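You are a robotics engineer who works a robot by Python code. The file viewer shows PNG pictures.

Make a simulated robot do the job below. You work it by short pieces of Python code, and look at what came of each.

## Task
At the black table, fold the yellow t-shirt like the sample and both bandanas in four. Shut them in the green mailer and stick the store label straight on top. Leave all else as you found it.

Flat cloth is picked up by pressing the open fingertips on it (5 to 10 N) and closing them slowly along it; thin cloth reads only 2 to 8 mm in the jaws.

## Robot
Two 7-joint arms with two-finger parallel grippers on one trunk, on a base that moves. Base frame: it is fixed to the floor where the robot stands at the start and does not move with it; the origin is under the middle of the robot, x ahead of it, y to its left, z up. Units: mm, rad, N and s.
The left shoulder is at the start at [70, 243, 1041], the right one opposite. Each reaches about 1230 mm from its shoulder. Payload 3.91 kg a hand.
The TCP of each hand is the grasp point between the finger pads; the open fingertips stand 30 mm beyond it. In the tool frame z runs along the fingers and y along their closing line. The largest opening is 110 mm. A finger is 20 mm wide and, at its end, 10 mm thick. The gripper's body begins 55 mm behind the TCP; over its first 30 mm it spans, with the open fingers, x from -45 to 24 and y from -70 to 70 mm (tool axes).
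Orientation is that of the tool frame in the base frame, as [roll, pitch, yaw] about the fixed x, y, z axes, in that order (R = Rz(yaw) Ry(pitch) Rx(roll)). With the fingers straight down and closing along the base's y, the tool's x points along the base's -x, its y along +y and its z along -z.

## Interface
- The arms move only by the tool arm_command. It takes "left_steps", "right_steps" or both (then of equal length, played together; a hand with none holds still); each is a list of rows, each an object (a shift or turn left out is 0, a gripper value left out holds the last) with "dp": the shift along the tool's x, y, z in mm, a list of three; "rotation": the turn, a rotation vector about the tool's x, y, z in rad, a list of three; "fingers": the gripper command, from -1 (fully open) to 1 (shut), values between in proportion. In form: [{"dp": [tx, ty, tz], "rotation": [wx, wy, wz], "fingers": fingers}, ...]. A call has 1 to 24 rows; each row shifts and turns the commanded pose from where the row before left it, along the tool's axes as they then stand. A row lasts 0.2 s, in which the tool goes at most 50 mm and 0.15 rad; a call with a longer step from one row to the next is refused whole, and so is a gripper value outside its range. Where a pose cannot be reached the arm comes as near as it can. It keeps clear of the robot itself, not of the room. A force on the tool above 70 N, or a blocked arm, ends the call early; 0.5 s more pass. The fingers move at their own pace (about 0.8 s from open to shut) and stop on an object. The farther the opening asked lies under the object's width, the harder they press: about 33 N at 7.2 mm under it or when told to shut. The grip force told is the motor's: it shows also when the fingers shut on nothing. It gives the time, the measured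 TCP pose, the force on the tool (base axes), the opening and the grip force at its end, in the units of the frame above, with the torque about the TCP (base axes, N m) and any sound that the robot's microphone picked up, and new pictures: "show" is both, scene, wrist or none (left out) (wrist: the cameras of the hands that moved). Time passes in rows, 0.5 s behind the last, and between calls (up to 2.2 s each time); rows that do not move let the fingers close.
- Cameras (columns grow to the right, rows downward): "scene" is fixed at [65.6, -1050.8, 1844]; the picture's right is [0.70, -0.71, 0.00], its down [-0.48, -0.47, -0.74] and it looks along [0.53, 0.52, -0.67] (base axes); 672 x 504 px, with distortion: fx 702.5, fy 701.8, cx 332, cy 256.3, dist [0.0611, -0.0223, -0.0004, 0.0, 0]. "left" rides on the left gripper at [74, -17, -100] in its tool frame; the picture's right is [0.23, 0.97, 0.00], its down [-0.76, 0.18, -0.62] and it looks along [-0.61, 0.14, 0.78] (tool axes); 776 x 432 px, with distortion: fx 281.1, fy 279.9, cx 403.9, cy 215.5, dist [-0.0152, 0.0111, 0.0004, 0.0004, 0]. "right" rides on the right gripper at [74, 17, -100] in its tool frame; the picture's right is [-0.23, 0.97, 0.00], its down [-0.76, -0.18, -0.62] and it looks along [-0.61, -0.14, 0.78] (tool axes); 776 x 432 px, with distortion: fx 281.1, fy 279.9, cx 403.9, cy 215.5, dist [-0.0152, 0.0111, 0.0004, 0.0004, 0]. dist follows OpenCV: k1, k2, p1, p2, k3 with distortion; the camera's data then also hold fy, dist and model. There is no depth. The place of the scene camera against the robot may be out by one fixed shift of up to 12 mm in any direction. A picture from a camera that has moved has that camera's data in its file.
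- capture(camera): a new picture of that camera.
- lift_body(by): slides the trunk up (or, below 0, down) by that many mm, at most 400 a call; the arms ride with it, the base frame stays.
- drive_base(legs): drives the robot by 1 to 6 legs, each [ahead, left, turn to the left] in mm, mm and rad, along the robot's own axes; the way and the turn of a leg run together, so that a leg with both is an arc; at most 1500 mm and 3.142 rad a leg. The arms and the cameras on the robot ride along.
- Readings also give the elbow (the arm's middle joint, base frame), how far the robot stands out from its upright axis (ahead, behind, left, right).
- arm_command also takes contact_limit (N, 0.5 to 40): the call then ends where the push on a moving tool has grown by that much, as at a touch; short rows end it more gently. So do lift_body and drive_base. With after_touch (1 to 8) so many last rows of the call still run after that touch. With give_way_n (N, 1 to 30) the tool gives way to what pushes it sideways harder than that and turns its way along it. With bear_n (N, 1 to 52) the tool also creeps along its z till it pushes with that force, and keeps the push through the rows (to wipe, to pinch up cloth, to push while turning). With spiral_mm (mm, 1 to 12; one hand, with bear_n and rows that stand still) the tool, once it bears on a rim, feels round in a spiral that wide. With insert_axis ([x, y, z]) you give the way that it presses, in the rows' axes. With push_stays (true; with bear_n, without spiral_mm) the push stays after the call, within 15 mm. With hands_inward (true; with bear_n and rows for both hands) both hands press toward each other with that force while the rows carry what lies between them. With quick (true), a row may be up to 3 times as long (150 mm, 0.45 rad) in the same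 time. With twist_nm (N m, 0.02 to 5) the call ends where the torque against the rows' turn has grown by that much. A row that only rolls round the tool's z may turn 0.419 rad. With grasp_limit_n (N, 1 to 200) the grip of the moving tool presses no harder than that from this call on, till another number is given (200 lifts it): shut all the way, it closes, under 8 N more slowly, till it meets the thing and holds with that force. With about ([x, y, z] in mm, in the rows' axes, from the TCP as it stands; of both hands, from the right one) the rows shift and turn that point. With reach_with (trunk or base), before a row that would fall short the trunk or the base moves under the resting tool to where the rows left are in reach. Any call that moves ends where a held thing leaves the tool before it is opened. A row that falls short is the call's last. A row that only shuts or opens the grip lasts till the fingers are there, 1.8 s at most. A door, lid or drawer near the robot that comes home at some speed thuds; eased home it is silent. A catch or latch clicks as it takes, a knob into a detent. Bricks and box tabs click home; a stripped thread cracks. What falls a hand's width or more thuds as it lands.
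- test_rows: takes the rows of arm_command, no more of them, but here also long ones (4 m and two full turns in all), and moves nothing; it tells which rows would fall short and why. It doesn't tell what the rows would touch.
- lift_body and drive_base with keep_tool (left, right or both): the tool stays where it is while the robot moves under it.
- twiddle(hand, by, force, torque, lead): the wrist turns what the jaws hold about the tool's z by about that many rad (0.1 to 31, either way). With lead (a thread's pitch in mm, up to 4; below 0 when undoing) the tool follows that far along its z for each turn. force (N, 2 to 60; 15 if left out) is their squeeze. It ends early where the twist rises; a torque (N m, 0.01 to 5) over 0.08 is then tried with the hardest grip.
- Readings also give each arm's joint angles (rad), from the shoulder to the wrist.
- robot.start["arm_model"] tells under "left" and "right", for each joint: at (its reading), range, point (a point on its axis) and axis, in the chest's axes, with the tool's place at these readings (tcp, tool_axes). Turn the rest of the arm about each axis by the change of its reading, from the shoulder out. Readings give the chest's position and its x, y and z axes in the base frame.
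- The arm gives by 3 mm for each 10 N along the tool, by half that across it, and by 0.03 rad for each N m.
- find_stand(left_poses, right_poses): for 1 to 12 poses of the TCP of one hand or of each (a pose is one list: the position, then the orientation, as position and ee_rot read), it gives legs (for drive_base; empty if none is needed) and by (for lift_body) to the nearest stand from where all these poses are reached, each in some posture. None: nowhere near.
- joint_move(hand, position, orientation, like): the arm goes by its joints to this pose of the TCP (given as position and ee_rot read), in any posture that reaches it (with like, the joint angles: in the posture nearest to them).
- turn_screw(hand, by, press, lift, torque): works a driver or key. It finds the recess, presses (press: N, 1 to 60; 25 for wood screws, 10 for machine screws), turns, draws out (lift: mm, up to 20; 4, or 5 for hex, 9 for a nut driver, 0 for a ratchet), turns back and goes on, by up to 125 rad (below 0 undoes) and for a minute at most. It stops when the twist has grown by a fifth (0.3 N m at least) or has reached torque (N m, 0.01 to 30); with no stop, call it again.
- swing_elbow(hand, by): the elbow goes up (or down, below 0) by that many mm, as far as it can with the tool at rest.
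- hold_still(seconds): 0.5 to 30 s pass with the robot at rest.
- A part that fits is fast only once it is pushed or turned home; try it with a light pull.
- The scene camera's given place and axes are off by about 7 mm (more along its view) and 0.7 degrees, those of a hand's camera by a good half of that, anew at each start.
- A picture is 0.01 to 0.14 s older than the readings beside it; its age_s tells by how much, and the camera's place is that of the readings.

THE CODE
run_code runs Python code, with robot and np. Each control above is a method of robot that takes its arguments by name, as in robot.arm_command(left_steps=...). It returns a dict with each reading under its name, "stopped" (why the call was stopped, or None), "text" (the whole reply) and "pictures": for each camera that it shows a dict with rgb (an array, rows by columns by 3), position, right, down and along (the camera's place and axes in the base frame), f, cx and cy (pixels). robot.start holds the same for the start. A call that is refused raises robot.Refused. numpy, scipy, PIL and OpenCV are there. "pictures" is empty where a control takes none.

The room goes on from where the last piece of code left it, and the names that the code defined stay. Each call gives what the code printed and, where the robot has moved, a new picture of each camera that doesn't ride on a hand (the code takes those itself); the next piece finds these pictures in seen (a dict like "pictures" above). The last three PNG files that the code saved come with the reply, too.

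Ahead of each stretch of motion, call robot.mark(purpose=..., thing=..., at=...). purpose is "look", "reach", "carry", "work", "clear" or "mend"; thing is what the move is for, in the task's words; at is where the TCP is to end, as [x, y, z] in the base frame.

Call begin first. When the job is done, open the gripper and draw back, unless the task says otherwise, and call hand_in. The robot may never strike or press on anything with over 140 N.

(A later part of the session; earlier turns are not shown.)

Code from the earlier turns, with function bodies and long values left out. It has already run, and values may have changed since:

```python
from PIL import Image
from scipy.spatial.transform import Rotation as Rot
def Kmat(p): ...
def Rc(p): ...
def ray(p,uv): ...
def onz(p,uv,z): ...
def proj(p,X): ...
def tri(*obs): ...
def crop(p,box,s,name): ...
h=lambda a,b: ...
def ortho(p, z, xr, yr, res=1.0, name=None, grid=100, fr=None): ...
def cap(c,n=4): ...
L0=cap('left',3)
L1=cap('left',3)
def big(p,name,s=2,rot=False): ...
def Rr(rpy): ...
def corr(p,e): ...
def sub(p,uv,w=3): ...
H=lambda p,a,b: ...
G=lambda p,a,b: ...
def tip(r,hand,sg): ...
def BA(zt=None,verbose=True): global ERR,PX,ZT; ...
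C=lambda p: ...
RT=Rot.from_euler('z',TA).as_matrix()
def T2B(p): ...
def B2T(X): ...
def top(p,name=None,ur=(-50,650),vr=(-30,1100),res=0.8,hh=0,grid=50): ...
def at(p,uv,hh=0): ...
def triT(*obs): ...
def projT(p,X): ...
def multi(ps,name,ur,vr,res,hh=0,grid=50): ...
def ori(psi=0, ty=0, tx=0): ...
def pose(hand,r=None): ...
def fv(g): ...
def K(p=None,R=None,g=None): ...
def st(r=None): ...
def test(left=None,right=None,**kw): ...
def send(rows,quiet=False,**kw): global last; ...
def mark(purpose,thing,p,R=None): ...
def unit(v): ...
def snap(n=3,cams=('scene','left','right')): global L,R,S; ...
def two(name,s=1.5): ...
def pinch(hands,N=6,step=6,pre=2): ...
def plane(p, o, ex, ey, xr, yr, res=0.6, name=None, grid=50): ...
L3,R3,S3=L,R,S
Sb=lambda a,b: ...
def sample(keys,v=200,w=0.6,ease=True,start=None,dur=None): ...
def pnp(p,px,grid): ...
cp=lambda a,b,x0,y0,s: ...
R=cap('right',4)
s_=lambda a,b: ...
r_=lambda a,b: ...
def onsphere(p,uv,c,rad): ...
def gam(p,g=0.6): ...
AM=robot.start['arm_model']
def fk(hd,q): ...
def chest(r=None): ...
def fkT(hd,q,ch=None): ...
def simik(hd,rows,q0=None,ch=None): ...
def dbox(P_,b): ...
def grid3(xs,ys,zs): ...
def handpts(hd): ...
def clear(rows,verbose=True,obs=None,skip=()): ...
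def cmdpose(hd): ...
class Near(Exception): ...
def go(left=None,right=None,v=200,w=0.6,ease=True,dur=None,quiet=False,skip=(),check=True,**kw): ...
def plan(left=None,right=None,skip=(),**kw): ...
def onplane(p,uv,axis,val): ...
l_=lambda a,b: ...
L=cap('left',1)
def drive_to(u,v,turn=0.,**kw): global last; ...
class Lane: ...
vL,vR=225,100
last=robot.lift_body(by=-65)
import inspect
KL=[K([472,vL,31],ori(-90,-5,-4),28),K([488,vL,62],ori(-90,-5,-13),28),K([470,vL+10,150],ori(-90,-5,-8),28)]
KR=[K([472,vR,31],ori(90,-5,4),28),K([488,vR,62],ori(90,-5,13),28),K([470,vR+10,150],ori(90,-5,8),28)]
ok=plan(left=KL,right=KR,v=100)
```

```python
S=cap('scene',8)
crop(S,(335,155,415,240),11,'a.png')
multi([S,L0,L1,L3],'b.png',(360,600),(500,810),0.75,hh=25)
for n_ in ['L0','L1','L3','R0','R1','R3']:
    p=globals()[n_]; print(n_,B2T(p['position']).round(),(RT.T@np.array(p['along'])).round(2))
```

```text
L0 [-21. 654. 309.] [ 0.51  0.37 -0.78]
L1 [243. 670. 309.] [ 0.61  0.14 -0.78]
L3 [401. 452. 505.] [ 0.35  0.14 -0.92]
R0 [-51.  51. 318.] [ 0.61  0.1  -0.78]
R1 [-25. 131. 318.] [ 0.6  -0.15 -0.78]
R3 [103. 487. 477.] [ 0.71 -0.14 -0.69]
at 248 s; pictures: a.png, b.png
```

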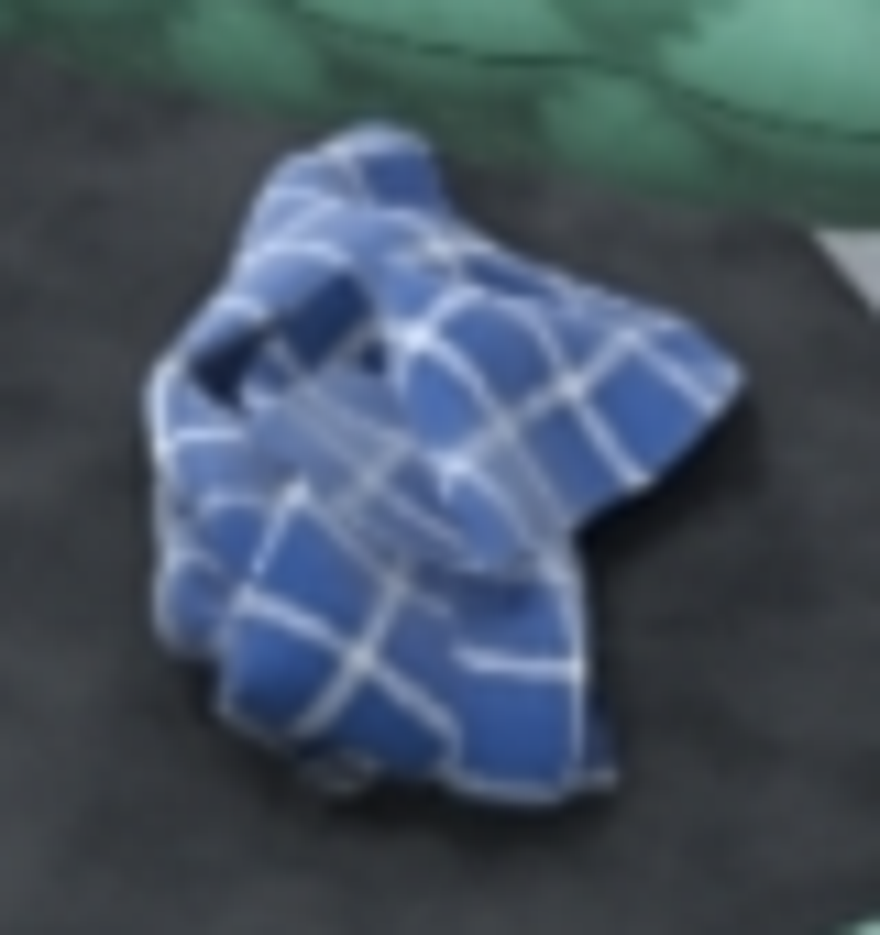

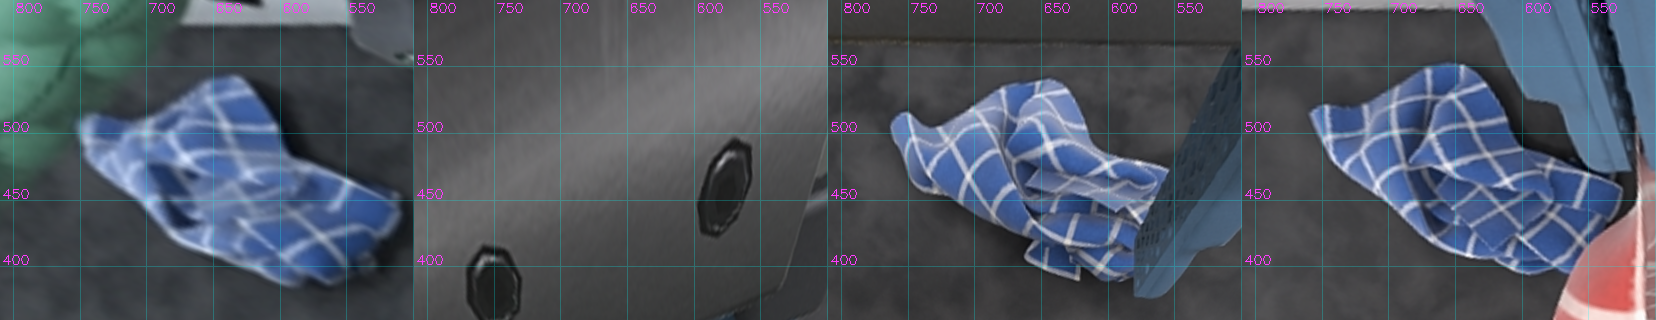

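```python
import linecache
ks=sorted([k for k in linecache.cache if k.startswith('code')],key=lambda s:int(s[4:]))
print(ks[0],ks[-1],len(ks))
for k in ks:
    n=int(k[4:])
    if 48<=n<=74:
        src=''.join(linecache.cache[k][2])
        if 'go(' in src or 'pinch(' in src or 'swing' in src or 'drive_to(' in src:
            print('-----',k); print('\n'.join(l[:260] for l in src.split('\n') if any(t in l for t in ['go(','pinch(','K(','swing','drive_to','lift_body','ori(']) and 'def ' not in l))
```

```text
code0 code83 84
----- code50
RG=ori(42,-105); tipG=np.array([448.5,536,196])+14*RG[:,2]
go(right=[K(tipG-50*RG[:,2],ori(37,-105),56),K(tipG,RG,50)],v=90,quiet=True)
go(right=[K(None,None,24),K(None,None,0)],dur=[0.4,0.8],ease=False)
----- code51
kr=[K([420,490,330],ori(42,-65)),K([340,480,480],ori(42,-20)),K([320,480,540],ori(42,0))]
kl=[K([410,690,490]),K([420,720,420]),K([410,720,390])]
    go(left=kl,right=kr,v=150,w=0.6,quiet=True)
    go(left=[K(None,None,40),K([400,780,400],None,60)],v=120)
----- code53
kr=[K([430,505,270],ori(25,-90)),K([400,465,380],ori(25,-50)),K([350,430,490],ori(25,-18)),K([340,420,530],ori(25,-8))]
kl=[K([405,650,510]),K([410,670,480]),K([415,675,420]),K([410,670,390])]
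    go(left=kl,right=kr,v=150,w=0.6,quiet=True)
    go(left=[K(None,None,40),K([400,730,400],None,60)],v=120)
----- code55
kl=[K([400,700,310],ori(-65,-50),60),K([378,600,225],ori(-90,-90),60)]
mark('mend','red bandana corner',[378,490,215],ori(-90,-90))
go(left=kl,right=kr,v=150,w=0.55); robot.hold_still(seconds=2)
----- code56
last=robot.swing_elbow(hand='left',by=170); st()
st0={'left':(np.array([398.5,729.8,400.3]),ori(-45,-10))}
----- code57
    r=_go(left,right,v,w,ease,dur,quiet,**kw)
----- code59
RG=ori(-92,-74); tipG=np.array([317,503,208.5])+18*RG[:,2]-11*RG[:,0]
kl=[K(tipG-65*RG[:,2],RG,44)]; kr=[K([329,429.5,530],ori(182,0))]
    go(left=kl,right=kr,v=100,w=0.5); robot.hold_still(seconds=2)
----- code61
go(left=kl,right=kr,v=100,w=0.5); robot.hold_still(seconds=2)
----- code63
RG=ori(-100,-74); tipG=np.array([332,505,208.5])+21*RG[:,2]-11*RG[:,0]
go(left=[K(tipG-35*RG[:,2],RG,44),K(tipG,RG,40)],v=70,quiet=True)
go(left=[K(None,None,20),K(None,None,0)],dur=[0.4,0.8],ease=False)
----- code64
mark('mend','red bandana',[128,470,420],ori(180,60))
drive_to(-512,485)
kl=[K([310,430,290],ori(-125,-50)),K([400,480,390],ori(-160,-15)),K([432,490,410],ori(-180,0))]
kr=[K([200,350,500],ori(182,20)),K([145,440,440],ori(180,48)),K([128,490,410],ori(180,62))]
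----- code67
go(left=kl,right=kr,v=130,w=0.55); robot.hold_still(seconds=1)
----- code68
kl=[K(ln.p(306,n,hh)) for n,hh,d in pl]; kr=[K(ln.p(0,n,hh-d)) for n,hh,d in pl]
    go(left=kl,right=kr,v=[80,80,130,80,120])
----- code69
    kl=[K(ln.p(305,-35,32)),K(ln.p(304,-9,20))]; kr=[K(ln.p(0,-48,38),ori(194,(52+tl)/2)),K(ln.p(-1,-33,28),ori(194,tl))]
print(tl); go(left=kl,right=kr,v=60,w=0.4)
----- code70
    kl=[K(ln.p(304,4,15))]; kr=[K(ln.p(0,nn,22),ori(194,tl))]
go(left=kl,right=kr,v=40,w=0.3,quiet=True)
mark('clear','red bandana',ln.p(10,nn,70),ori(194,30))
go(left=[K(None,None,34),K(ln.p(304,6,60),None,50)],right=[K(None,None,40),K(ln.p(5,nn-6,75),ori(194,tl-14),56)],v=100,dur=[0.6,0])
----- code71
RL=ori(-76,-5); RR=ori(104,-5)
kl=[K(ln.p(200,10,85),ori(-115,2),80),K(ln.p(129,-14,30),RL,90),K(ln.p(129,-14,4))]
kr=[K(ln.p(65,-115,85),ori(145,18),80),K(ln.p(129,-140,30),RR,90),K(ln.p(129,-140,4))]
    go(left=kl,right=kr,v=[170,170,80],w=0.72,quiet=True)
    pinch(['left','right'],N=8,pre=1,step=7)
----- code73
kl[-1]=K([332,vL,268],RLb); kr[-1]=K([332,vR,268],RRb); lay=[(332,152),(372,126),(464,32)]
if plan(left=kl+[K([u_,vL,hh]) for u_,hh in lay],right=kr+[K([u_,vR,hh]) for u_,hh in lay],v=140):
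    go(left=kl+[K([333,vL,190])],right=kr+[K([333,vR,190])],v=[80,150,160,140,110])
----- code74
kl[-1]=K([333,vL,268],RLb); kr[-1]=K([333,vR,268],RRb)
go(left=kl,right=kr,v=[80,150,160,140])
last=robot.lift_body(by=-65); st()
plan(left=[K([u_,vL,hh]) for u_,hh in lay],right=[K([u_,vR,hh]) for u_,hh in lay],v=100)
at 248 s; pictures: none, as the robot has not moved
```

```python
for hd in('left','right'):
    print(hd,np.round(robot.start[hd+'_joint angles'],2),np.round(AM[hd]['range'],2).tolist())
    print(np.round(fkT(hd,np.array(last[hd+'_joint angles']))[2]).tolist())
    print(np.round(fkT(hd,np.array(last[hd+'_joint angles']))[3],2).tolist())
print(last['robot x, y, heading'],chest())
def ik(hd,tip,R_,q0,elb=None,ch=None,n=200):
    from scipy.optimize import least_squares
    rg=np.array(AM[hd]['range']); p=np.array(tip,float)-30*R_[:,2]; q0=np.clip(np.array(q0,float),rg[:,0]+1e-3,rg[:,1]-1e-3)
    def f(q):
        pc,Rc_,pts,ax=fkT(hd,q,ch)
        e=np.r_[(p-pc),300*Rot.from_matrix(R_@Rc_.T).as_rotvec(),0.5*(q-q0)]
        if elb is not None: e=np.r_[e,0.05*(pts[3][2]-elb)]
        return e
    s=least_squares(f,q0,bounds=(rg[:,0],rg[:,1]),max_nfev=n); return s.x,np.linalg.norm(f(s.x)[:6]),fkT(hd,s.x,ch)[2][3]
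q0=np.array(last['right_joint angles'])
for tip,R_ in [([330,380,260],ori(50,0)),([300,380,300],ori(30,-20))]:
  for eh in (300,400):
    q1,e,el=ik('right',tip,R_,[2.1,0.4,-2.2,1.3,2.1,-1.3,-1.0],eh); print(q1.round(2),round(e,1),el.round())
    for t in np.linspace(0,1,7):
        pc,Rc_,pts,_=fkT('right',q0+t*(q1-q0)); print('   ',(pc+30*Rc_[:,2]).round(),Rc_[:,2].round(2),pts[3].round())
```

```text
left [ 1.79  0.63 -1.54  1.82  1.78 -1.68  1.21] [[-1.15, 2.97], [-0.4, 2.57], [-2.57, 2.57], [0.03, 2.51], [-2.86, 2.86], [-2.01, 2.01], [-3.0, 3.0]]
[[-431.0, 639.0, 172.0], [-430.0, 726.0, 172.0], [-276.0, 702.0, 219.0], [78.0, 609.0, 321.0], [208.0, 512.0, 347.0], [428.0, 255.0, 376.0], [437.0, 251.0, 321.0]]
[[-0.01, -1.0, -0.0], [-0.29, 0.0, 0.96], [-0.95, 0.15, -0.29], [0.31, 0.17, -0.93], [-0.65, 0.76, -0.08], [-0.75, -0.65, -0.06], [-0.15, 0.08, 0.99]]
right [ 0.36  1.98 -0.18  2.28  1.99 -1.47  0.59] [[-1.15, 2.97], [-0.4, 2.57], [-2.57, 2.57], [0.03, 2.51], [-2.86, 2.86], [-2.01, 2.01], [-3.0, 3.0]]
[[-434.0, 327.0, 171.0], [-435.0, 241.0, 171.0], [-326.0, 143.0, 241.0], [-44.0, -63.0, 393.0], [117.0, -33.0, 400.0], [431.0, 94.0, 376.0], [439.0, 99.0, 321.0]]
[[-0.01, -1.0, -0.0], [-0.53, 0.0, 0.85], [0.67, -0.6, 0.43], [-0.13, 0.48, 0.87], [0.93, 0.37, -0.07], [0.37, -0.93, -0.03], [0.15, 0.09, -0.99]]
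[145.7, 92.4, -0.409] (array([-495.00141431,  481.4833121 ,  171.25303302]), array([[ 0.99982768,  0.01177606,  0.01182873],
       [-0.01181482,  0.99991986, -0.00413899],
       [-0.0119    ,  0.004     ,  0.9999    ]]))
[ 1.83  0.49 -1.36  1.42  1.75 -1.92  0.11] 0.0 [ 40.  14. 301.]
    [463. 113. 159.] [ 0.15  0.09 -0.99] [-44. -63. 393.]
    [ 298. -239.  284.] [ 0.24 -0.02 -0.97] [-250. -198.  429.]
    [ 125. -413.  196.] [ 0.25  0.14 -0.96] [-395. -281.  313.]
    [ 123. -369.   26.] [ 0.21  0.42 -0.88] [-389. -298.  140.]
    [ 256. -153.  -24.] [ 0.04  0.59 -0.81] [-240. -249.   44.]
    [354. 131.  90.] [-0.12  0.44 -0.89] [ -55. -139.  105.]
    [330. 380. 260.] [ 0. -0. -1.] [ 40.  14. 301.]
[ 2.07  0.49 -1.75  1.42  1.99 -1.7   0.03] 0.0 [ -0.  12. 400.]
    [463. 113. 159.] [ 0.15  0.09 -0.99] [-44. -63. 393.]
    [ 292. -251.  286.] [ 0.26 -0.01 -0.96] [-260. -199.  435.]
    [ 123. -419.  180.] [ 0.3   0.18 -0.94] [-407. -282.  312.]
    [ 147. -346.    7.] [ 0.27  0.49 -0.83] [-385. -298.  141.]
    [290. -99. -19.] [ 0.07  0.66 -0.75] [-221. -247.   70.]
    [363. 186. 107.] [-0.11  0.49 -0.86] [ -47. -137.  174.]
    [330. 380. 260.] [ 0. -0. -1.] [ -0.  12. 400.]
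[ 1.84  0.62 -1.29  1.66  1.65 -1.68  0.54] 0.0 [  3. -51. 301.]
    [463. 113. 159.] [ 0.15  0.09 -0.99] [-44. -63. 393.]
    [ 311. -209.  292.] [ 0.27 -0.04 -0.96] [-245. -191.  438.]
    [ 151. -377.  232.] [ 0.32  0.06 -0.95] [-395. -274.  337.]
    [ 143. -347.   91.] [ 0.33  0.3  -0.9 ] [-404. -300.  175.]
    [ 257. -151.   51.] [ 0.26  0.48 -0.84] [-274. -268.   75.]
    [338. 125. 156.] [ 0.18  0.45 -0.87] [ -98. -181.  121.]
    [300. 380. 300.] [ 0.3   0.17 -0.94] [  3. -51. 301.]
[ 2.11  0.64 -1.67  1.66  1.85 -1.45  0.5 ] 0.0 [-46. -58. 400.]
    [463. 113. 159.] [ 0.15  0.09 -0.99] [-44. -63. 393.]
    [ 306. -222.  299.] [ 0.3  -0.04 -0.95] [-257. -191.  446.]
    [ 147. -388.  226.] [ 0.38  0.09 -0.92] [-409. -274.  340.]
    [ 162. -335.   81.] [ 0.4   0.36 -0.84] [-406. -300.  178.]
    [ 287. -109.   61.] [ 0.3   0.56 -0.77] [-263. -268.  102.]
    [346. 174. 176.] [ 0.19  0.51 -0.84] [ -98. -183.  189.]
    [300. 380. 300.] [ 0.3   0.17 -0.94] [-46. -58. 400.]
at 248 s; pictures: none, as the robot has not moved
```

```python
kl=[K([440,290,185],ori(-75,-2,-3),50),K([440,490,150],ori(-20,0),100)]
kr=[K([430,130,190],ori(80,-5,3),30),K([300,250,230],ori(45,-20),56)]
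if plan(left=kl,right=kr,v=180,w=0.65):
    mark('reach','blue bandana',[440,640,150])
    go(left=kl,right=kr,v=180,w=0.65,quiet=True)
    drive_to(-508,631,0.0)
    snap(3); two('a.png',1.5)
```

```text
near: {} end q/elbow/min elbow h: {'left': ([1.97, 0.29, -1.87, 1.17, 1.99, -1.56, 0.49], [64.0, 839.0, 367.0], 331), 'right': ([-0.69, 2.41, 0.87, 1.74, 2.19, -1.11, -0.07], [-153.0, -104.0, 479.0], 401)}
11 rows: every row is in reach
base [-505.  633.] -0.01
l tip [439.6 641.2 149.8] z [-0. -0. -1.] x [-0.94  0.35  0.  ] gap 100.3 gf 0.0 F [ 0.1  0.4 -0.2] elb [ 59. 983. 369.] j [1.97, 0.27, -1.88, 1.13, 2.0, -1.55, 0.46]
r tip [299.8 401.5 230.1] z [ 0.24  0.24 -0.94] x [-0.66 -0.67 -0.34] gap 54.3 gf 0.1 F [ 0.3 -0.6 -0.2] elb [-160.   44.  481.] j [-0.69, 2.4, 0.86, 1.74, 2.18, -1.1, -0.08]
clock: 253.4 | stops so far: 1 | stopped: None | chest z 976.0
at 253 s; pictures: scene, a.png
```

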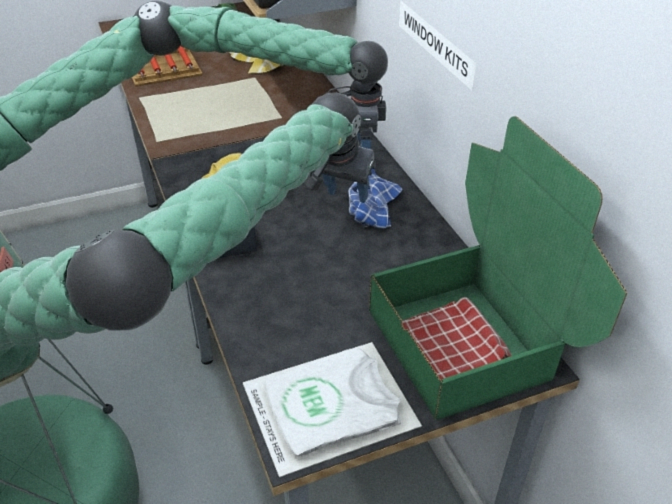

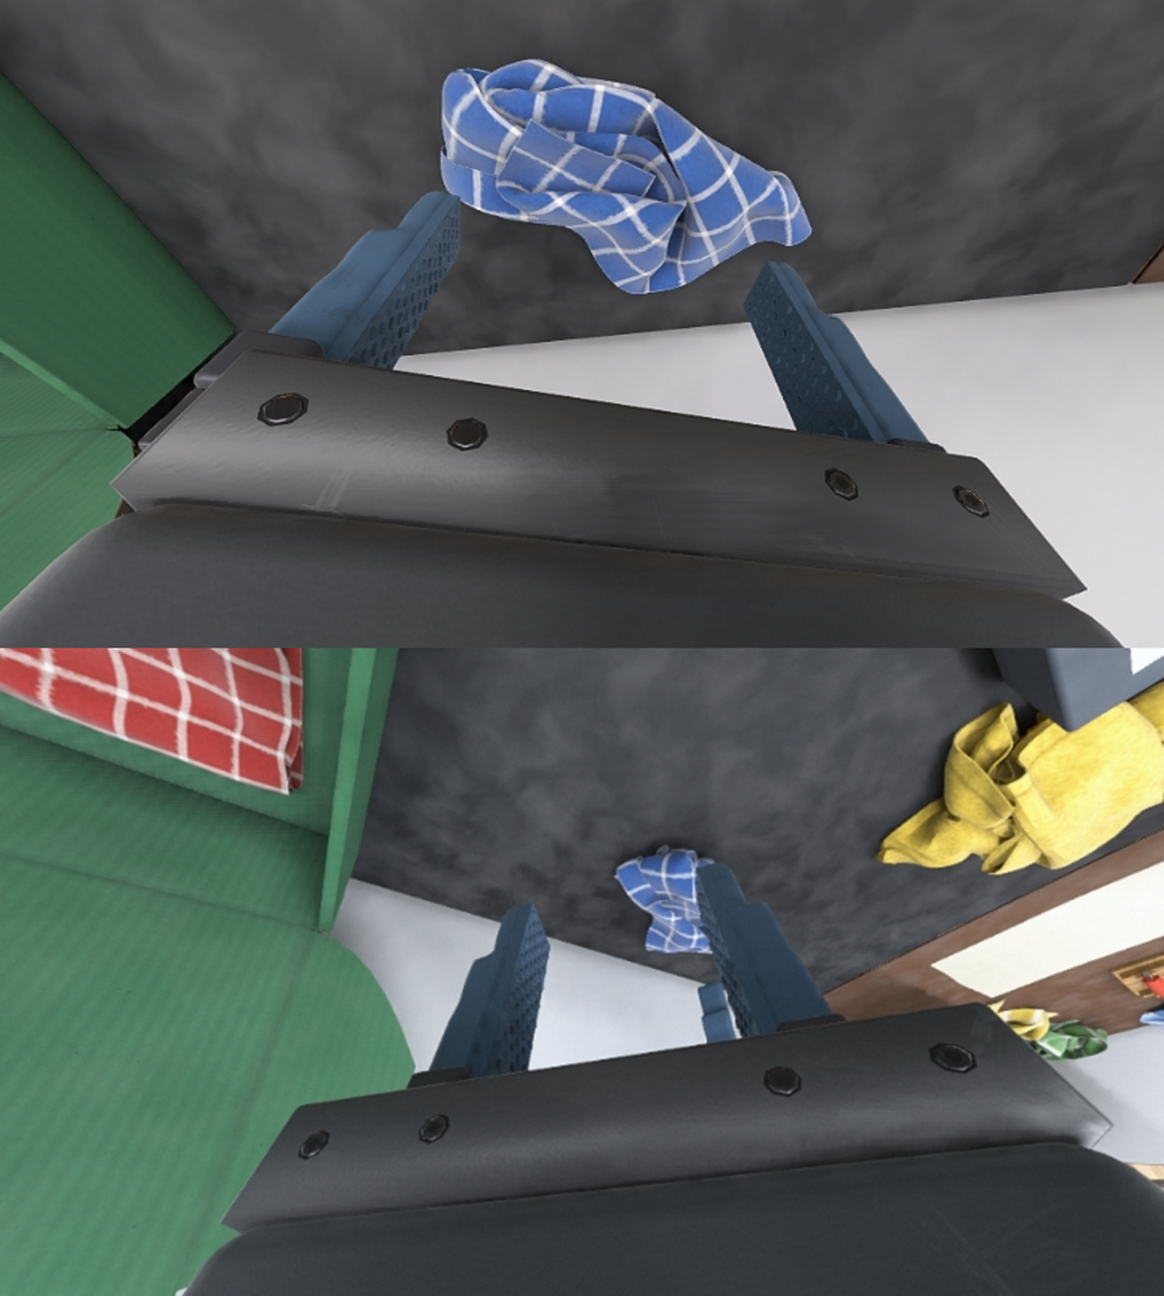

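```python
L=cap('left',8); L5=L; R5=R; S5=S
crop(L,(280,25,550,205),5,'a.png')
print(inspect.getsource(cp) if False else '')
a=crop(L1,(250,60,560,260),4,'b.png')
b=crop(L3,(350,20,640,220),4,'c.png')
```

```text
at 253 s; pictures: a.png, b.png, c.png
```

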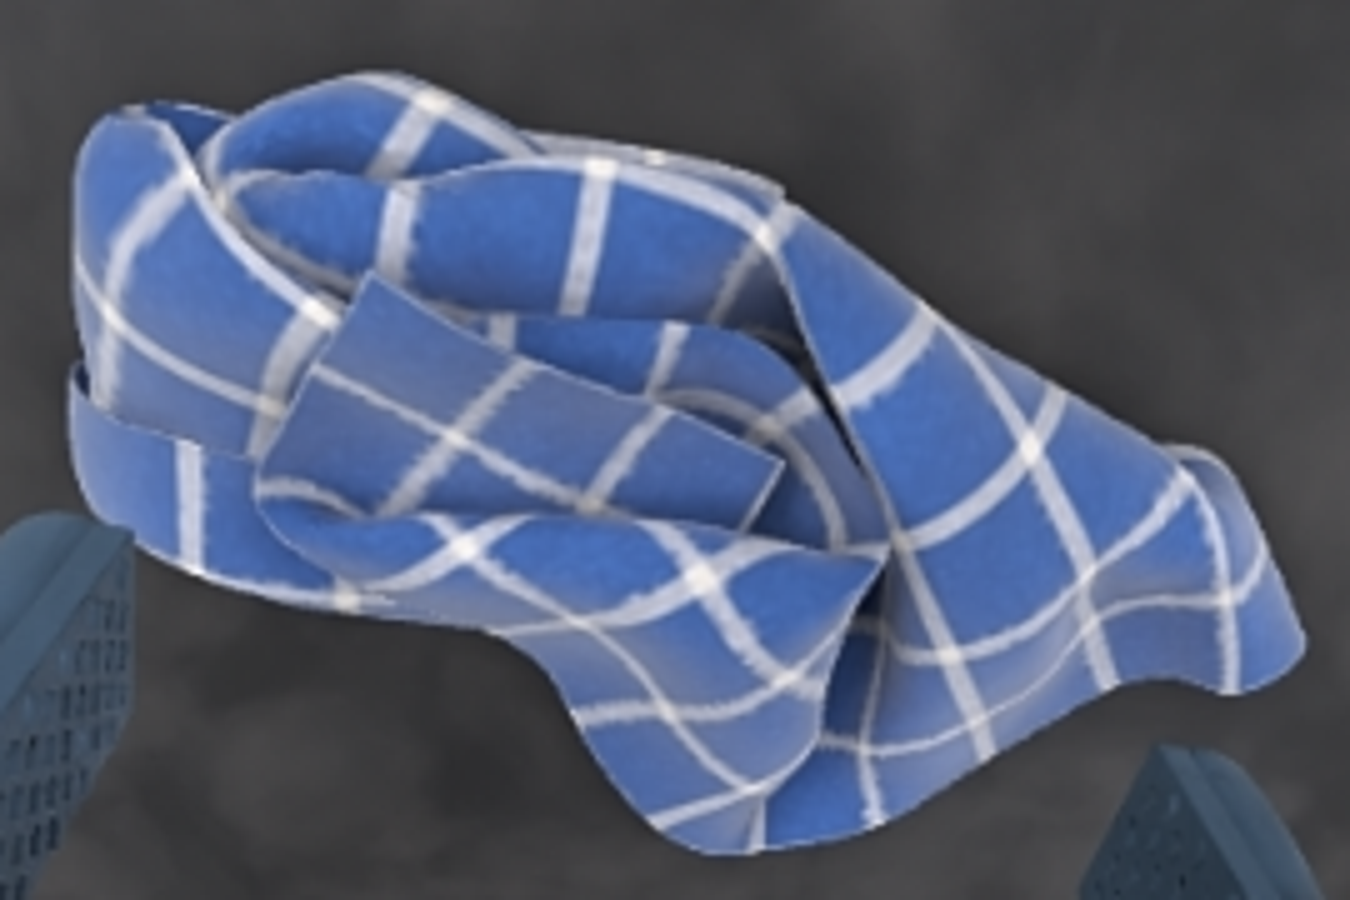

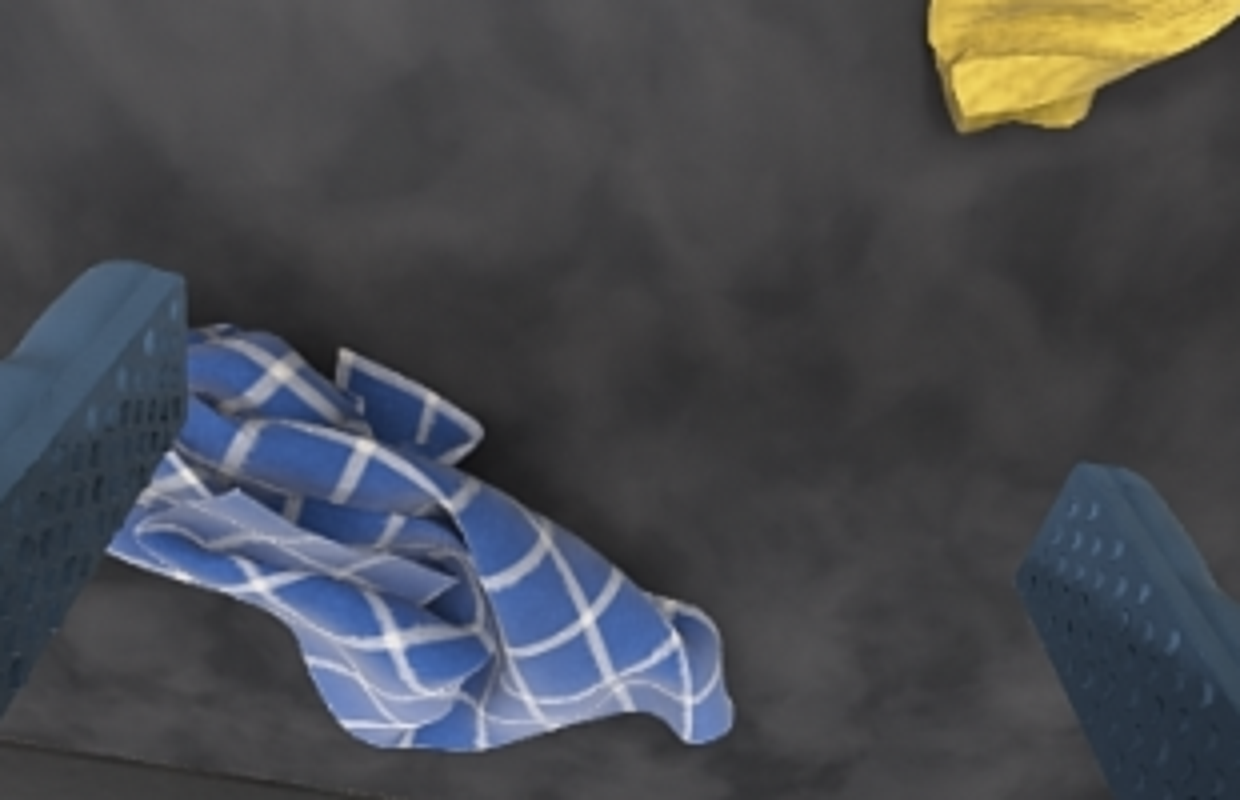

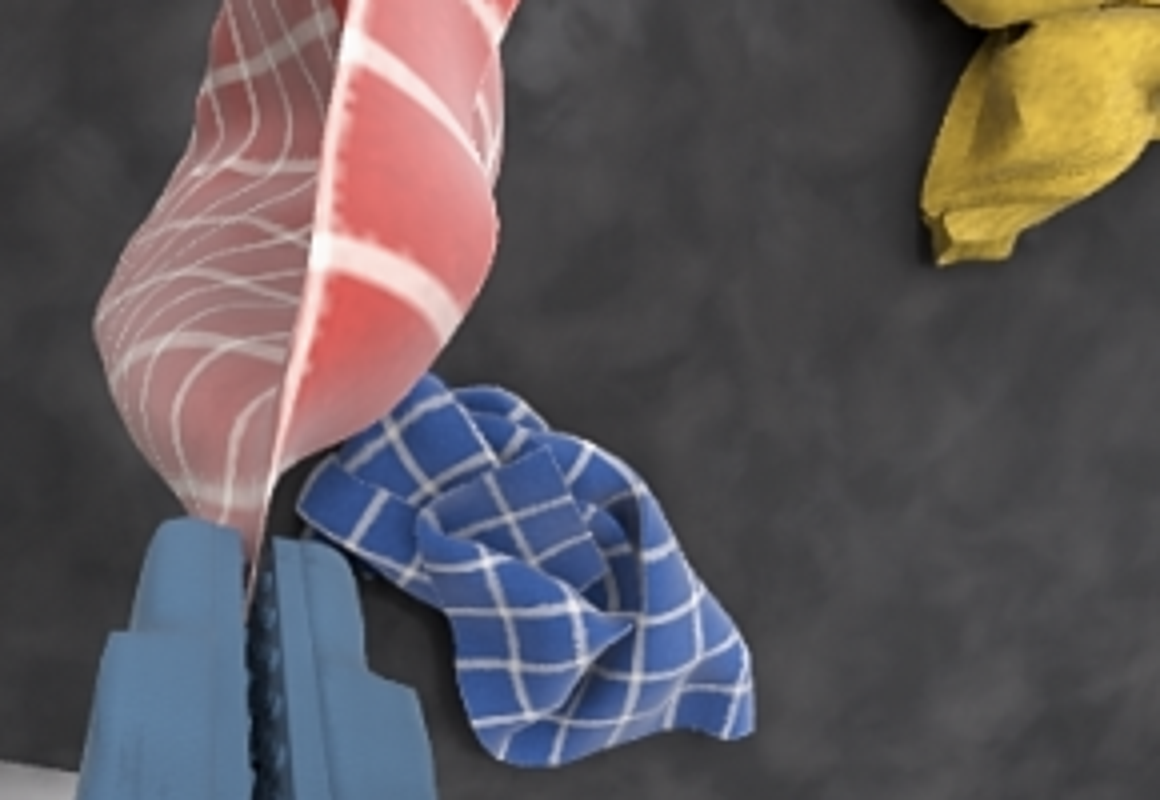

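```python
c5=lambda a,b:cp(a,b,280,25,5); c1=lambda a,b:cp(a,b,250,60,4); c3=lambda a,b:cp(a,b,350,20,4)
pts={'A':[(372,272),(238,489),(550,445)],'l1':[(527,361),(325,535),(572,496)],'l2':[(663,408),(398,556),(590,537)],'B':[(783,462),(457,578),(610,572)],
     'x11':[(457,438),(283,539),(512,517)],'a1':[(313,370),(198,502),(498,466)],'x12':[(592,507),(352,570),(536,562)],'a2':[(257,487),(140,528),(420,505)],
     'tip':[(888,545),(497,655),(635,625)],'X':[(465,548),(262,583),(487,553)],'X2':[(703,580),(392,640),(575,612)],'rid':[(598,170),(365,445),(590,445)],'rid2':[(765,237),(452,503),(640,490)]}
PT={}
for k,(a,b,c) in pts.items():
    X,e=triT((L5,c5(*a)),(L1,c1(*b)),(L3,c3(*c))); PT[k]=X; print(k,X,np.round(e,1))
for a,b in [('A','l1'),('l1','l2'),('l2','B'),('A','a1'),('l1','x11'),('l2','x12'),('a1','a2')]: print(a,b,np.linalg.norm(PT[a]-PT[b]).round(1))
crop(L,(320,70,470,150),9,'a.png')
```

```text
A [409.7 606.7  70.8] [1.8 0.2 1.6]
l1 [426.9 625.6  59.8] [2.1 1.1 1.3]
l2 [441.8 644.5  43.6] [2.3 0.5 1.8]
B [456.1 663.1  31.7] [0.7 0.9 1.2]
x11 [441.6 610.6  44.2] [2.2 2.  0.7]
a1 [422.8 593.1  60.8] [0.9 0.7 0.4]
x12 [459.  629.9  32.5] [1.2 0.8 0.6]
a2 [445.3 572.6  44.1] [1.7 1.6 1. ]
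tip [473.6 679.   40.5] [4.2 2.2 2.2]
X [459.4 606.   43.2] [0.5 1.2 1.4]
X2 [472.4 647.2  45.5] [2.7 1.2 2.6]
rid [406.9 634.8  41.9] [4.  2.4 1.9]
rid2 [419.  659.6  44.6] [3.7 1.9 2.1]
A l1 27.8
l1 l2 29.0
l2 B 26.3
A a1 21.4
l1 x11 26.2
l2 x12 25.1
a1 a2 34.7
at 253 s; pictures: a.png
```

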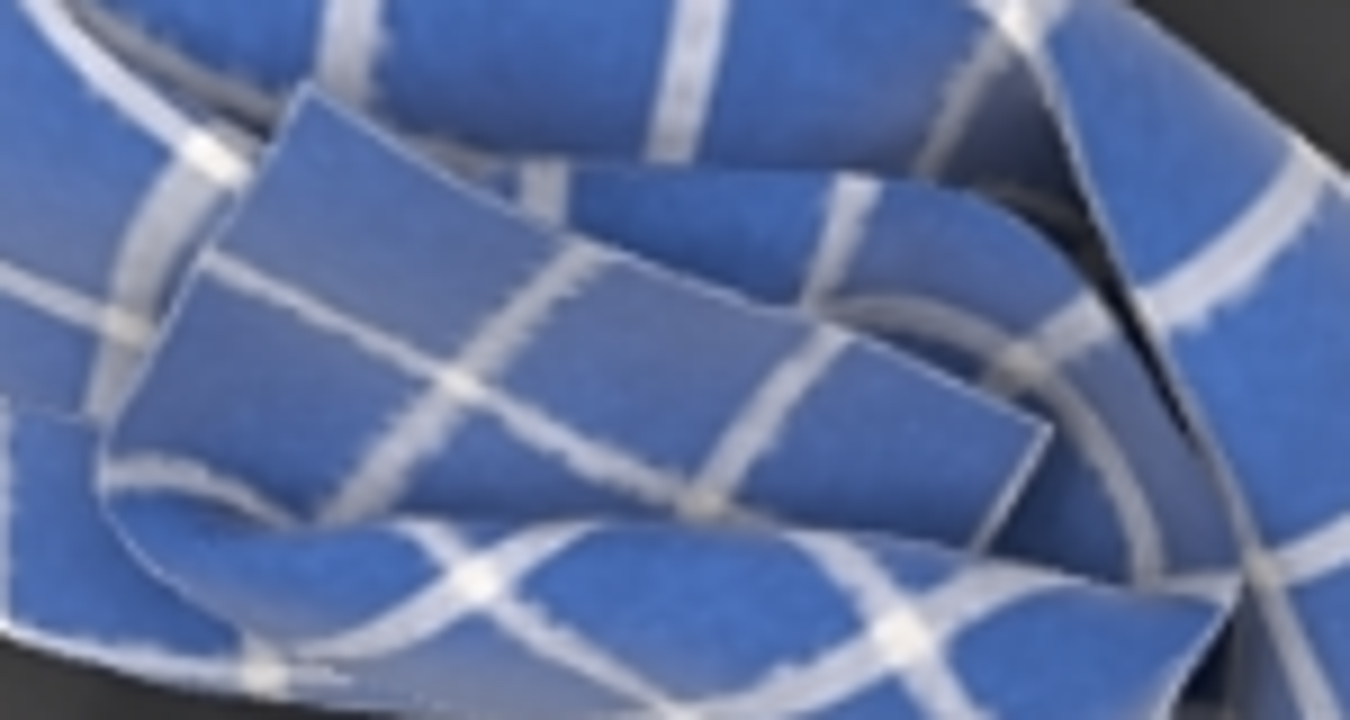

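```python
un=lambda x:np.array(x,float)/np.linalg.norm(x)
def frame(z,y):
    z=un(z); y=un(np.array(y)-z*(z@np.array(y))); return np.c_[np.cross(y,z),y,z]
P_=np.array([PT[k] for k in('A','l1','l2','a1','x11','x12')]); nA=np.linalg.svd(P_-P_.mean(0))[2][2]; nA*=np.sign(nA[2])
e1=un(PT['l2']-PT['A']); e2=un(PT['x11']-PT['l1']); dA=un(1.15*e1+0.85*e2); RA=frame(dA,nA); print(nA.round(2),dA.round(2),RA[:,0].round(2),(RA.T@e1).round(2),(RA.T@e2).round(2))
A=PT['A']
kl=[K([405,615,135],ori(-50,0,-22),60),K(A-22*dA,RA,32)]
if plan(left=kl+[K(A+22*dA,RA,26)],v=120,w=0.65):
    mark('reach','blue bandana corner',A+22*dA,RA)
    go(left=kl,v=120,w=0.65)
    snap(3); two('a.png',1.5)
```

```text
[ 0.63 -0.    0.77] [ 0.72  0.18 -0.67] [-0.14  0.98  0.11] [0.52 0.04 0.85] [-0.71 -0.06  0.7 ]
near: {} end q/elbow/min elbow h: {'left': ([2.06, 0.27, -2.15, 1.66, 1.12, -1.16, 0.08], [46.0, 985.0, 404.0], 371)}
14 rows: every row is in reach
l tip [394.8 603.1  84.3] z [ 0.72  0.18 -0.67] x [-0.14  0.98  0.11] gap 31.3 gf 0.1 F [ 0.3  0.7 -0.3] elb [ 30. 986. 428.] j [2.11, 0.27, -2.13, 1.72, 1.16, -1.2, 0.1]
r tip [299.9 401.3 229.9] z [ 0.24  0.24 -0.94] x [-0.66 -0.67 -0.34] gap 54.3 gf 0.0 F [ 0.1 -0.4 -0.2] elb [-159.   45.  480.] j [-0.69, 2.4, 0.86, 1.74, 2.19, -1.11, -0.08]
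clock: 257.3 | left joints allow a turn about the tool's z of: [3.142, -4.189] | stops so far: 1 | stopped: None | chest z 975.4
at 257 s; pictures: scene, a.png
```

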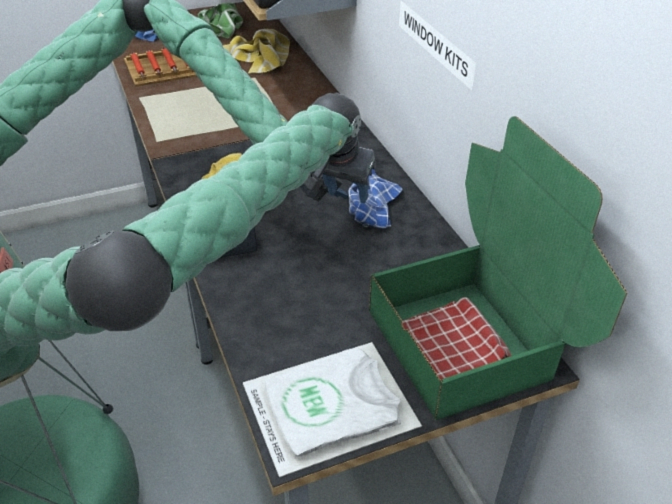

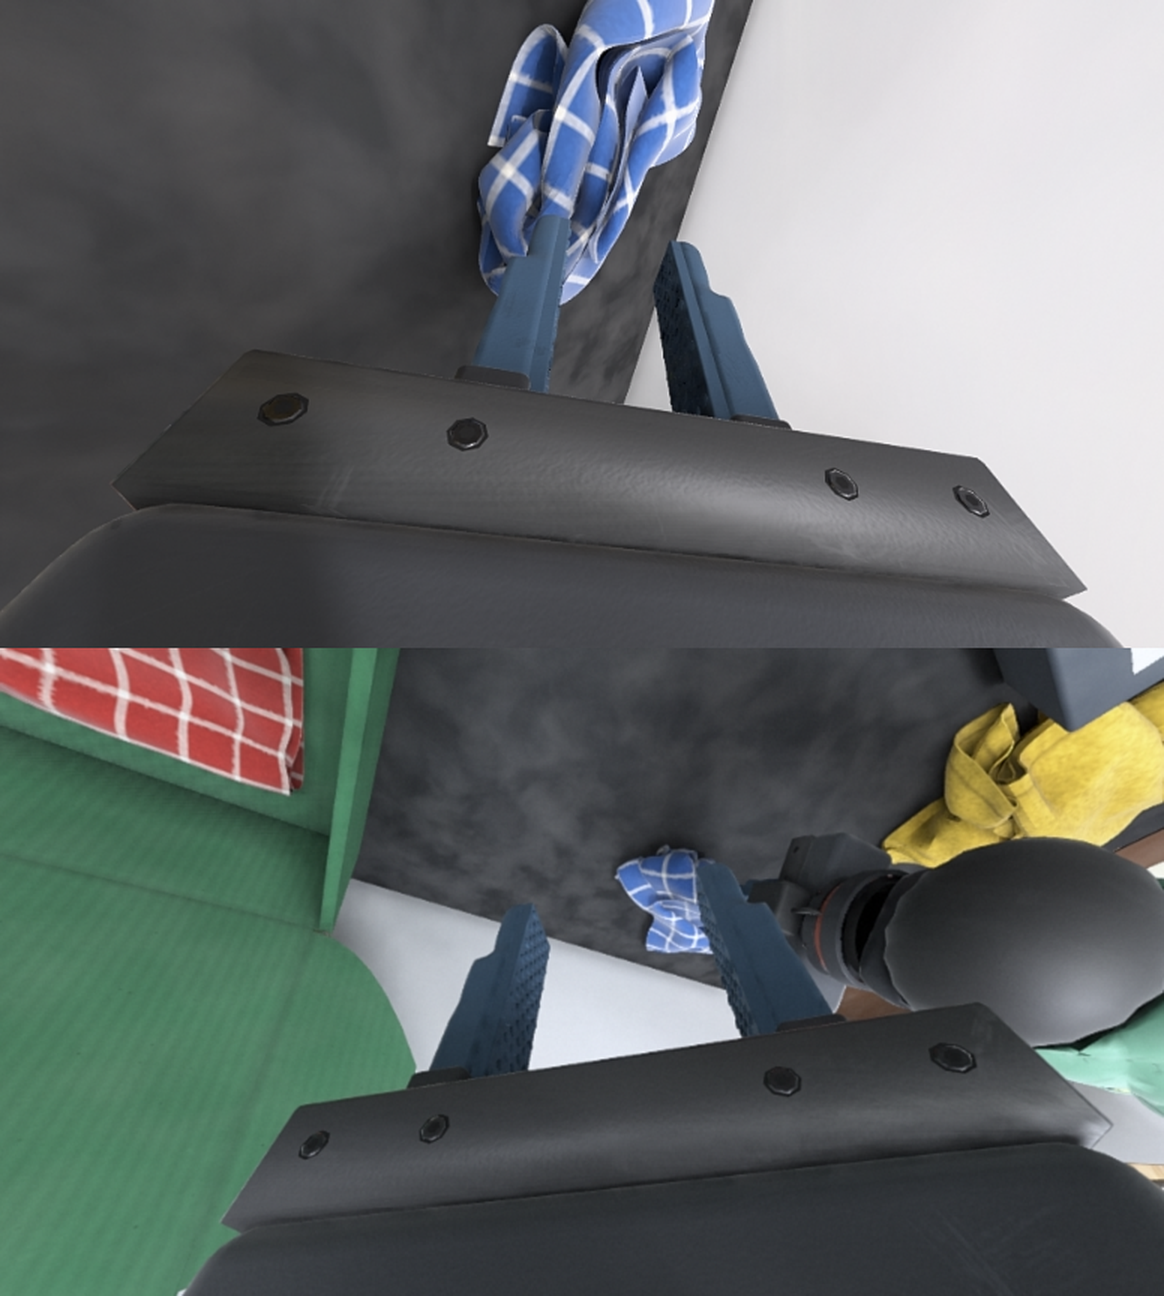

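```python
from PIL import ImageDraw
def ov(p,box,s,P,name):
    im=Image.fromarray(p['rgb']).crop(box); im=im.resize((im.width*s,im.height*s),Image.BICUBIC); d=ImageDraw.Draw(im)
    for k,X in P.items():
        uv=projT(p,X); x,y=(uv[0]+.5-box[0])*s,(uv[1]+.5-box[1])*s; d.ellipse([x-4,y-4,x+4,y+4],outline=(255,0,0),width=2); d.text((x+6,y-6),k,fill=(255,255,0))
    im.save(name)
L=cap('left',6); L6=L
tg=A+22*dA
ov(L,(300,0,500,220),5,{**{k:PT[k] for k in('A','l1','l2','B','a1','a2','x11','rid','X')},'lo':tg-13*nA,'lo2':tg-23*nA,'hi':tg+13*nA},'a.png')
```

```text
at 257 s; pictures: a.png
```

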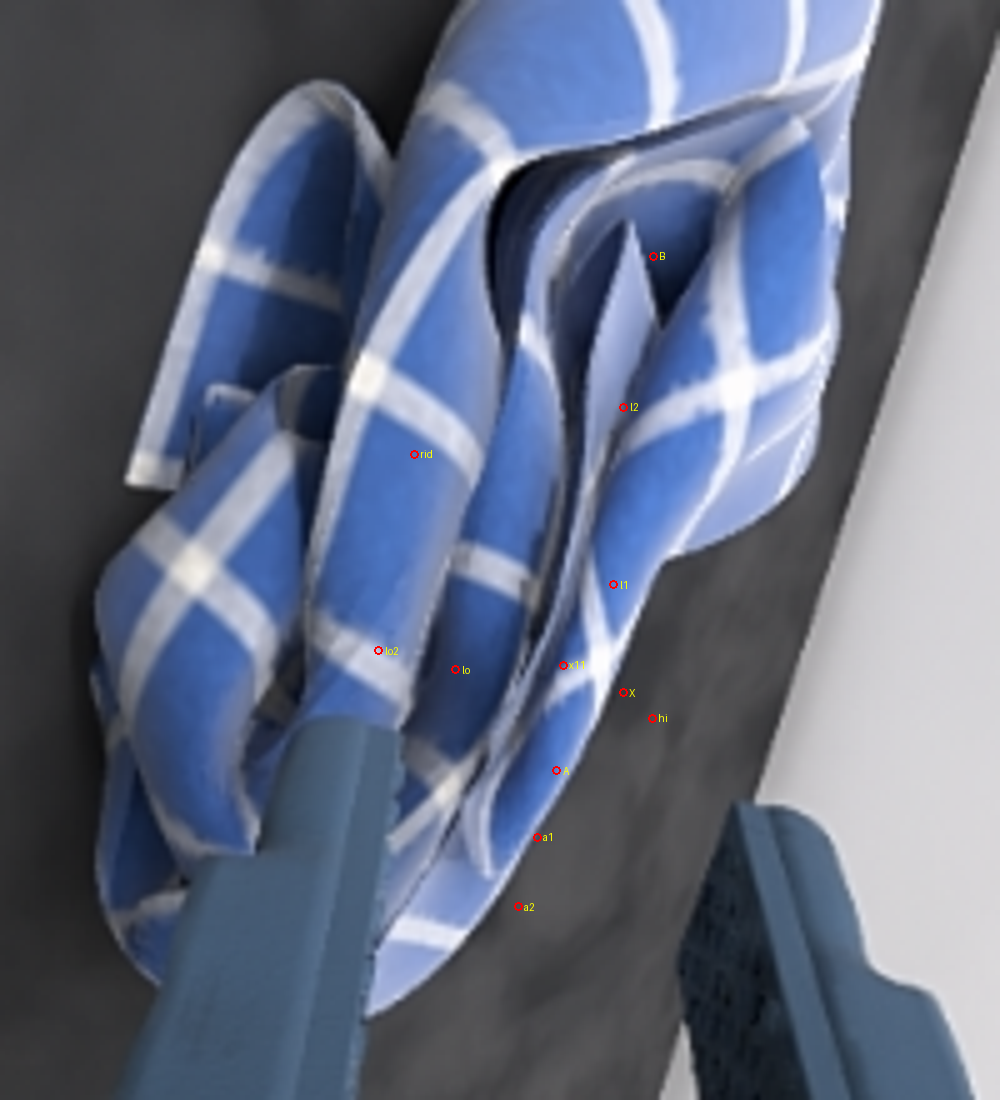

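```python
c6=lambda a,b:cp(a,b,300,0,5)
for k,uv in {'B':(630,222),'rid':(370,378),'X':(600,662),'X2':(737,385),'rid2':(500,168),'tip':(797,125)}.items():
    print(k,triT((L5,c5(*pts[k][0])),(L6,c6(*uv))),PT[k])
P={}
for k in('A','l1','a1'):
    for hh in(45,52,59,66,73): P[k+str(hh)]=at(L5,c5(*pts[k][0]),hh)
ov(L6,(365,90,445,190),11,P,'a.png'); crop(L6,(365,90,445,190),11,'b.png')
```

```text
B (array([457.6, 665.1,  25.4]), [1.5, 1.5]) [456.1 663.1  31.7]
rid (array([405.3, 639.3,  34.5]), [1.9, 1.9]) [406.9 634.8  41.9]
X (array([462.4, 606.6,  35.6]), [1.5, 1.5]) [459.4 606.   43.2]
X2 (array([471.7, 648.8,  40.4]), [1.6, 1.6]) [472.4 647.2  45.5]
rid2 (array([417.4, 663.9,  37. ]), [1.6, 1.6]) [419.  659.6  44.6]
tip (array([469.4, 681.4,  40.1]), [1.1, 1.1]) [473.6 679.   40.5]
at 257 s; pictures: a.png, b.png
```

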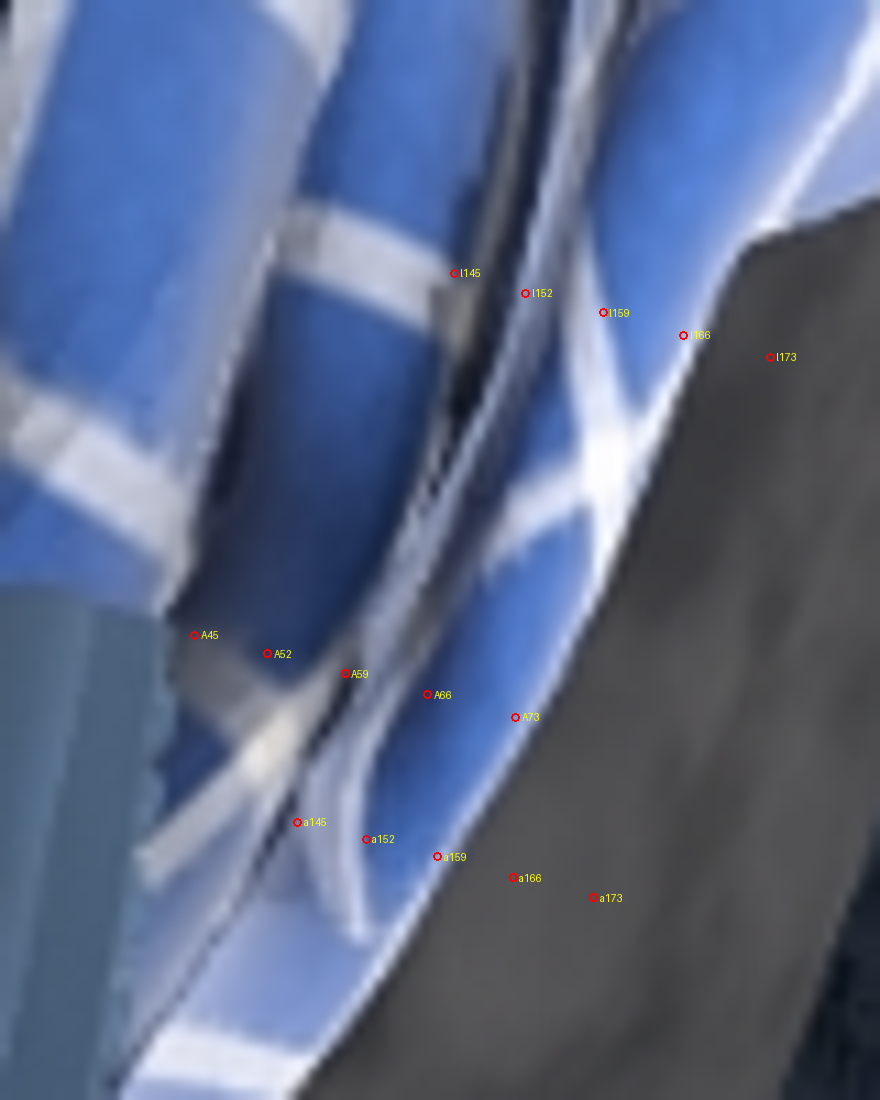

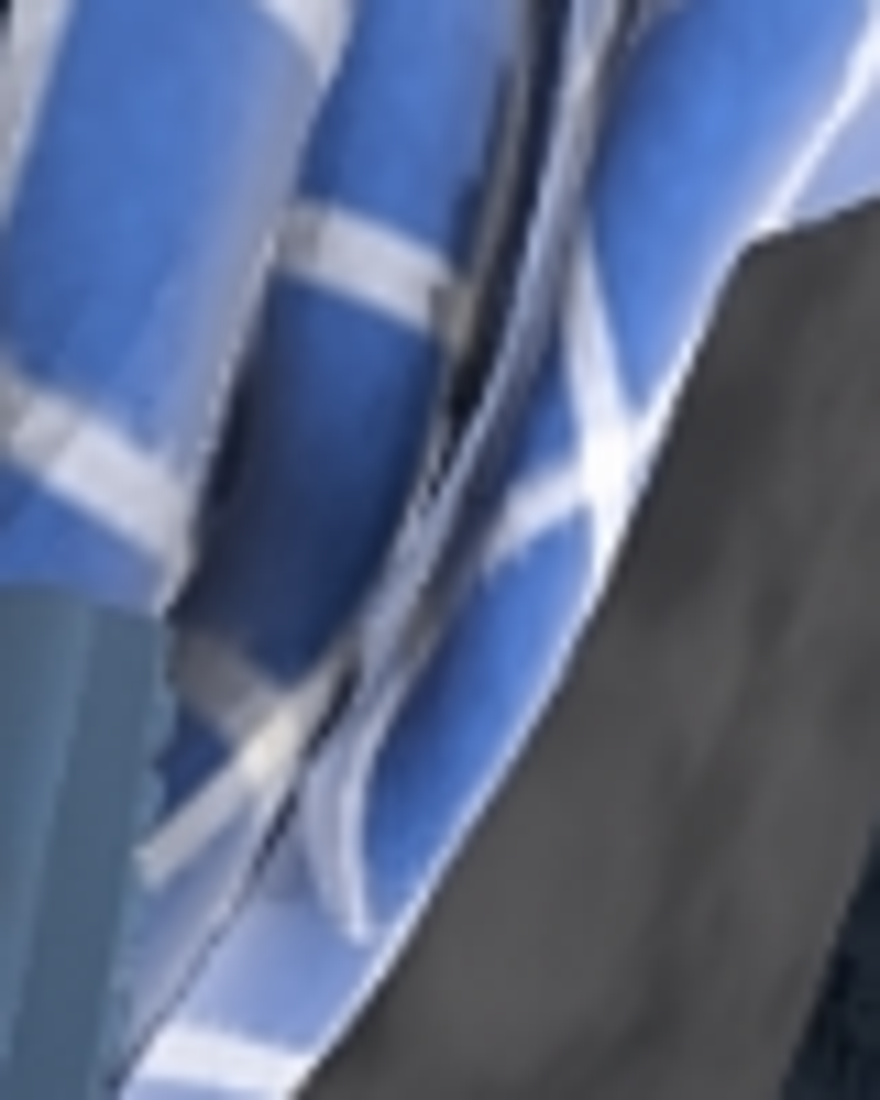

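```python
A=at(L5,c5(372,272),60); l1=at(L5,c5(527,361),52); a1=at(L5,c5(313,370),46); print(A,l1,a1,np.linalg.norm(A-l1),np.linalg.norm(A-a1))
for hh in(34,37,40): x=at(L5,c5(457,438),hh); print(x,np.linalg.norm(x-l1).round(1),np.linalg.norm(x-a1).round(1))
for a,b in [((500,320),(530,595)),((675,325),(530,330)),((500,330),(465,555)),((320,310),(455,790)),((400,195),(330,635)),((390,275),(405,700))]: 
    X,e=triT((L5,c5(*a)),(L6,c6(*b))); print(X,e,'tool',(RA.T@(X-A)).round(1))
print((RA.T@(l1-A)).round(1),(RA.T@(a1-A)).round(1),(RA.T@(pose('left')[0]-A)).round(1))
```

```text
[410.  604.4  60. ] [427.2 623.6  52. ] [425.8 588.8  46. ] 26.990368652539768 26.248809496813397
[443.2 607.5  34. ] 29.0 28.2
[442.2 608.   37. ] 26.3 26.8
[441.3 608.5  40. ] 23.9 25.8
[420.8 621.3  52.4] [0.7, 0.7] tool [14.3  2.  15.9]
[428.9 648.6  36.5] [1.8, 1.8] tool [38.2 -3.8 37.3]
[426.4 620.4  35.7] [2.2, 2.2] tool [10.7 -6.4 31. ]
[416.3 594.8  51. ] [1.4, 1.4] tool [-11.3  -2.4   8.9]
[404.9 609.   35.4] [2.6, 2.6] tool [  2.4 -21.4  13.7]
[414.8 604.1  40.8] [0.9, 0.9] tool [ -3.2 -10.8  16.3]
[15.6  6.1 21.2] [-19.1   0.4  18. ] [  3.6   7.4 -27.5]
at 257 s; pictures: none, as the robot has not moved
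```

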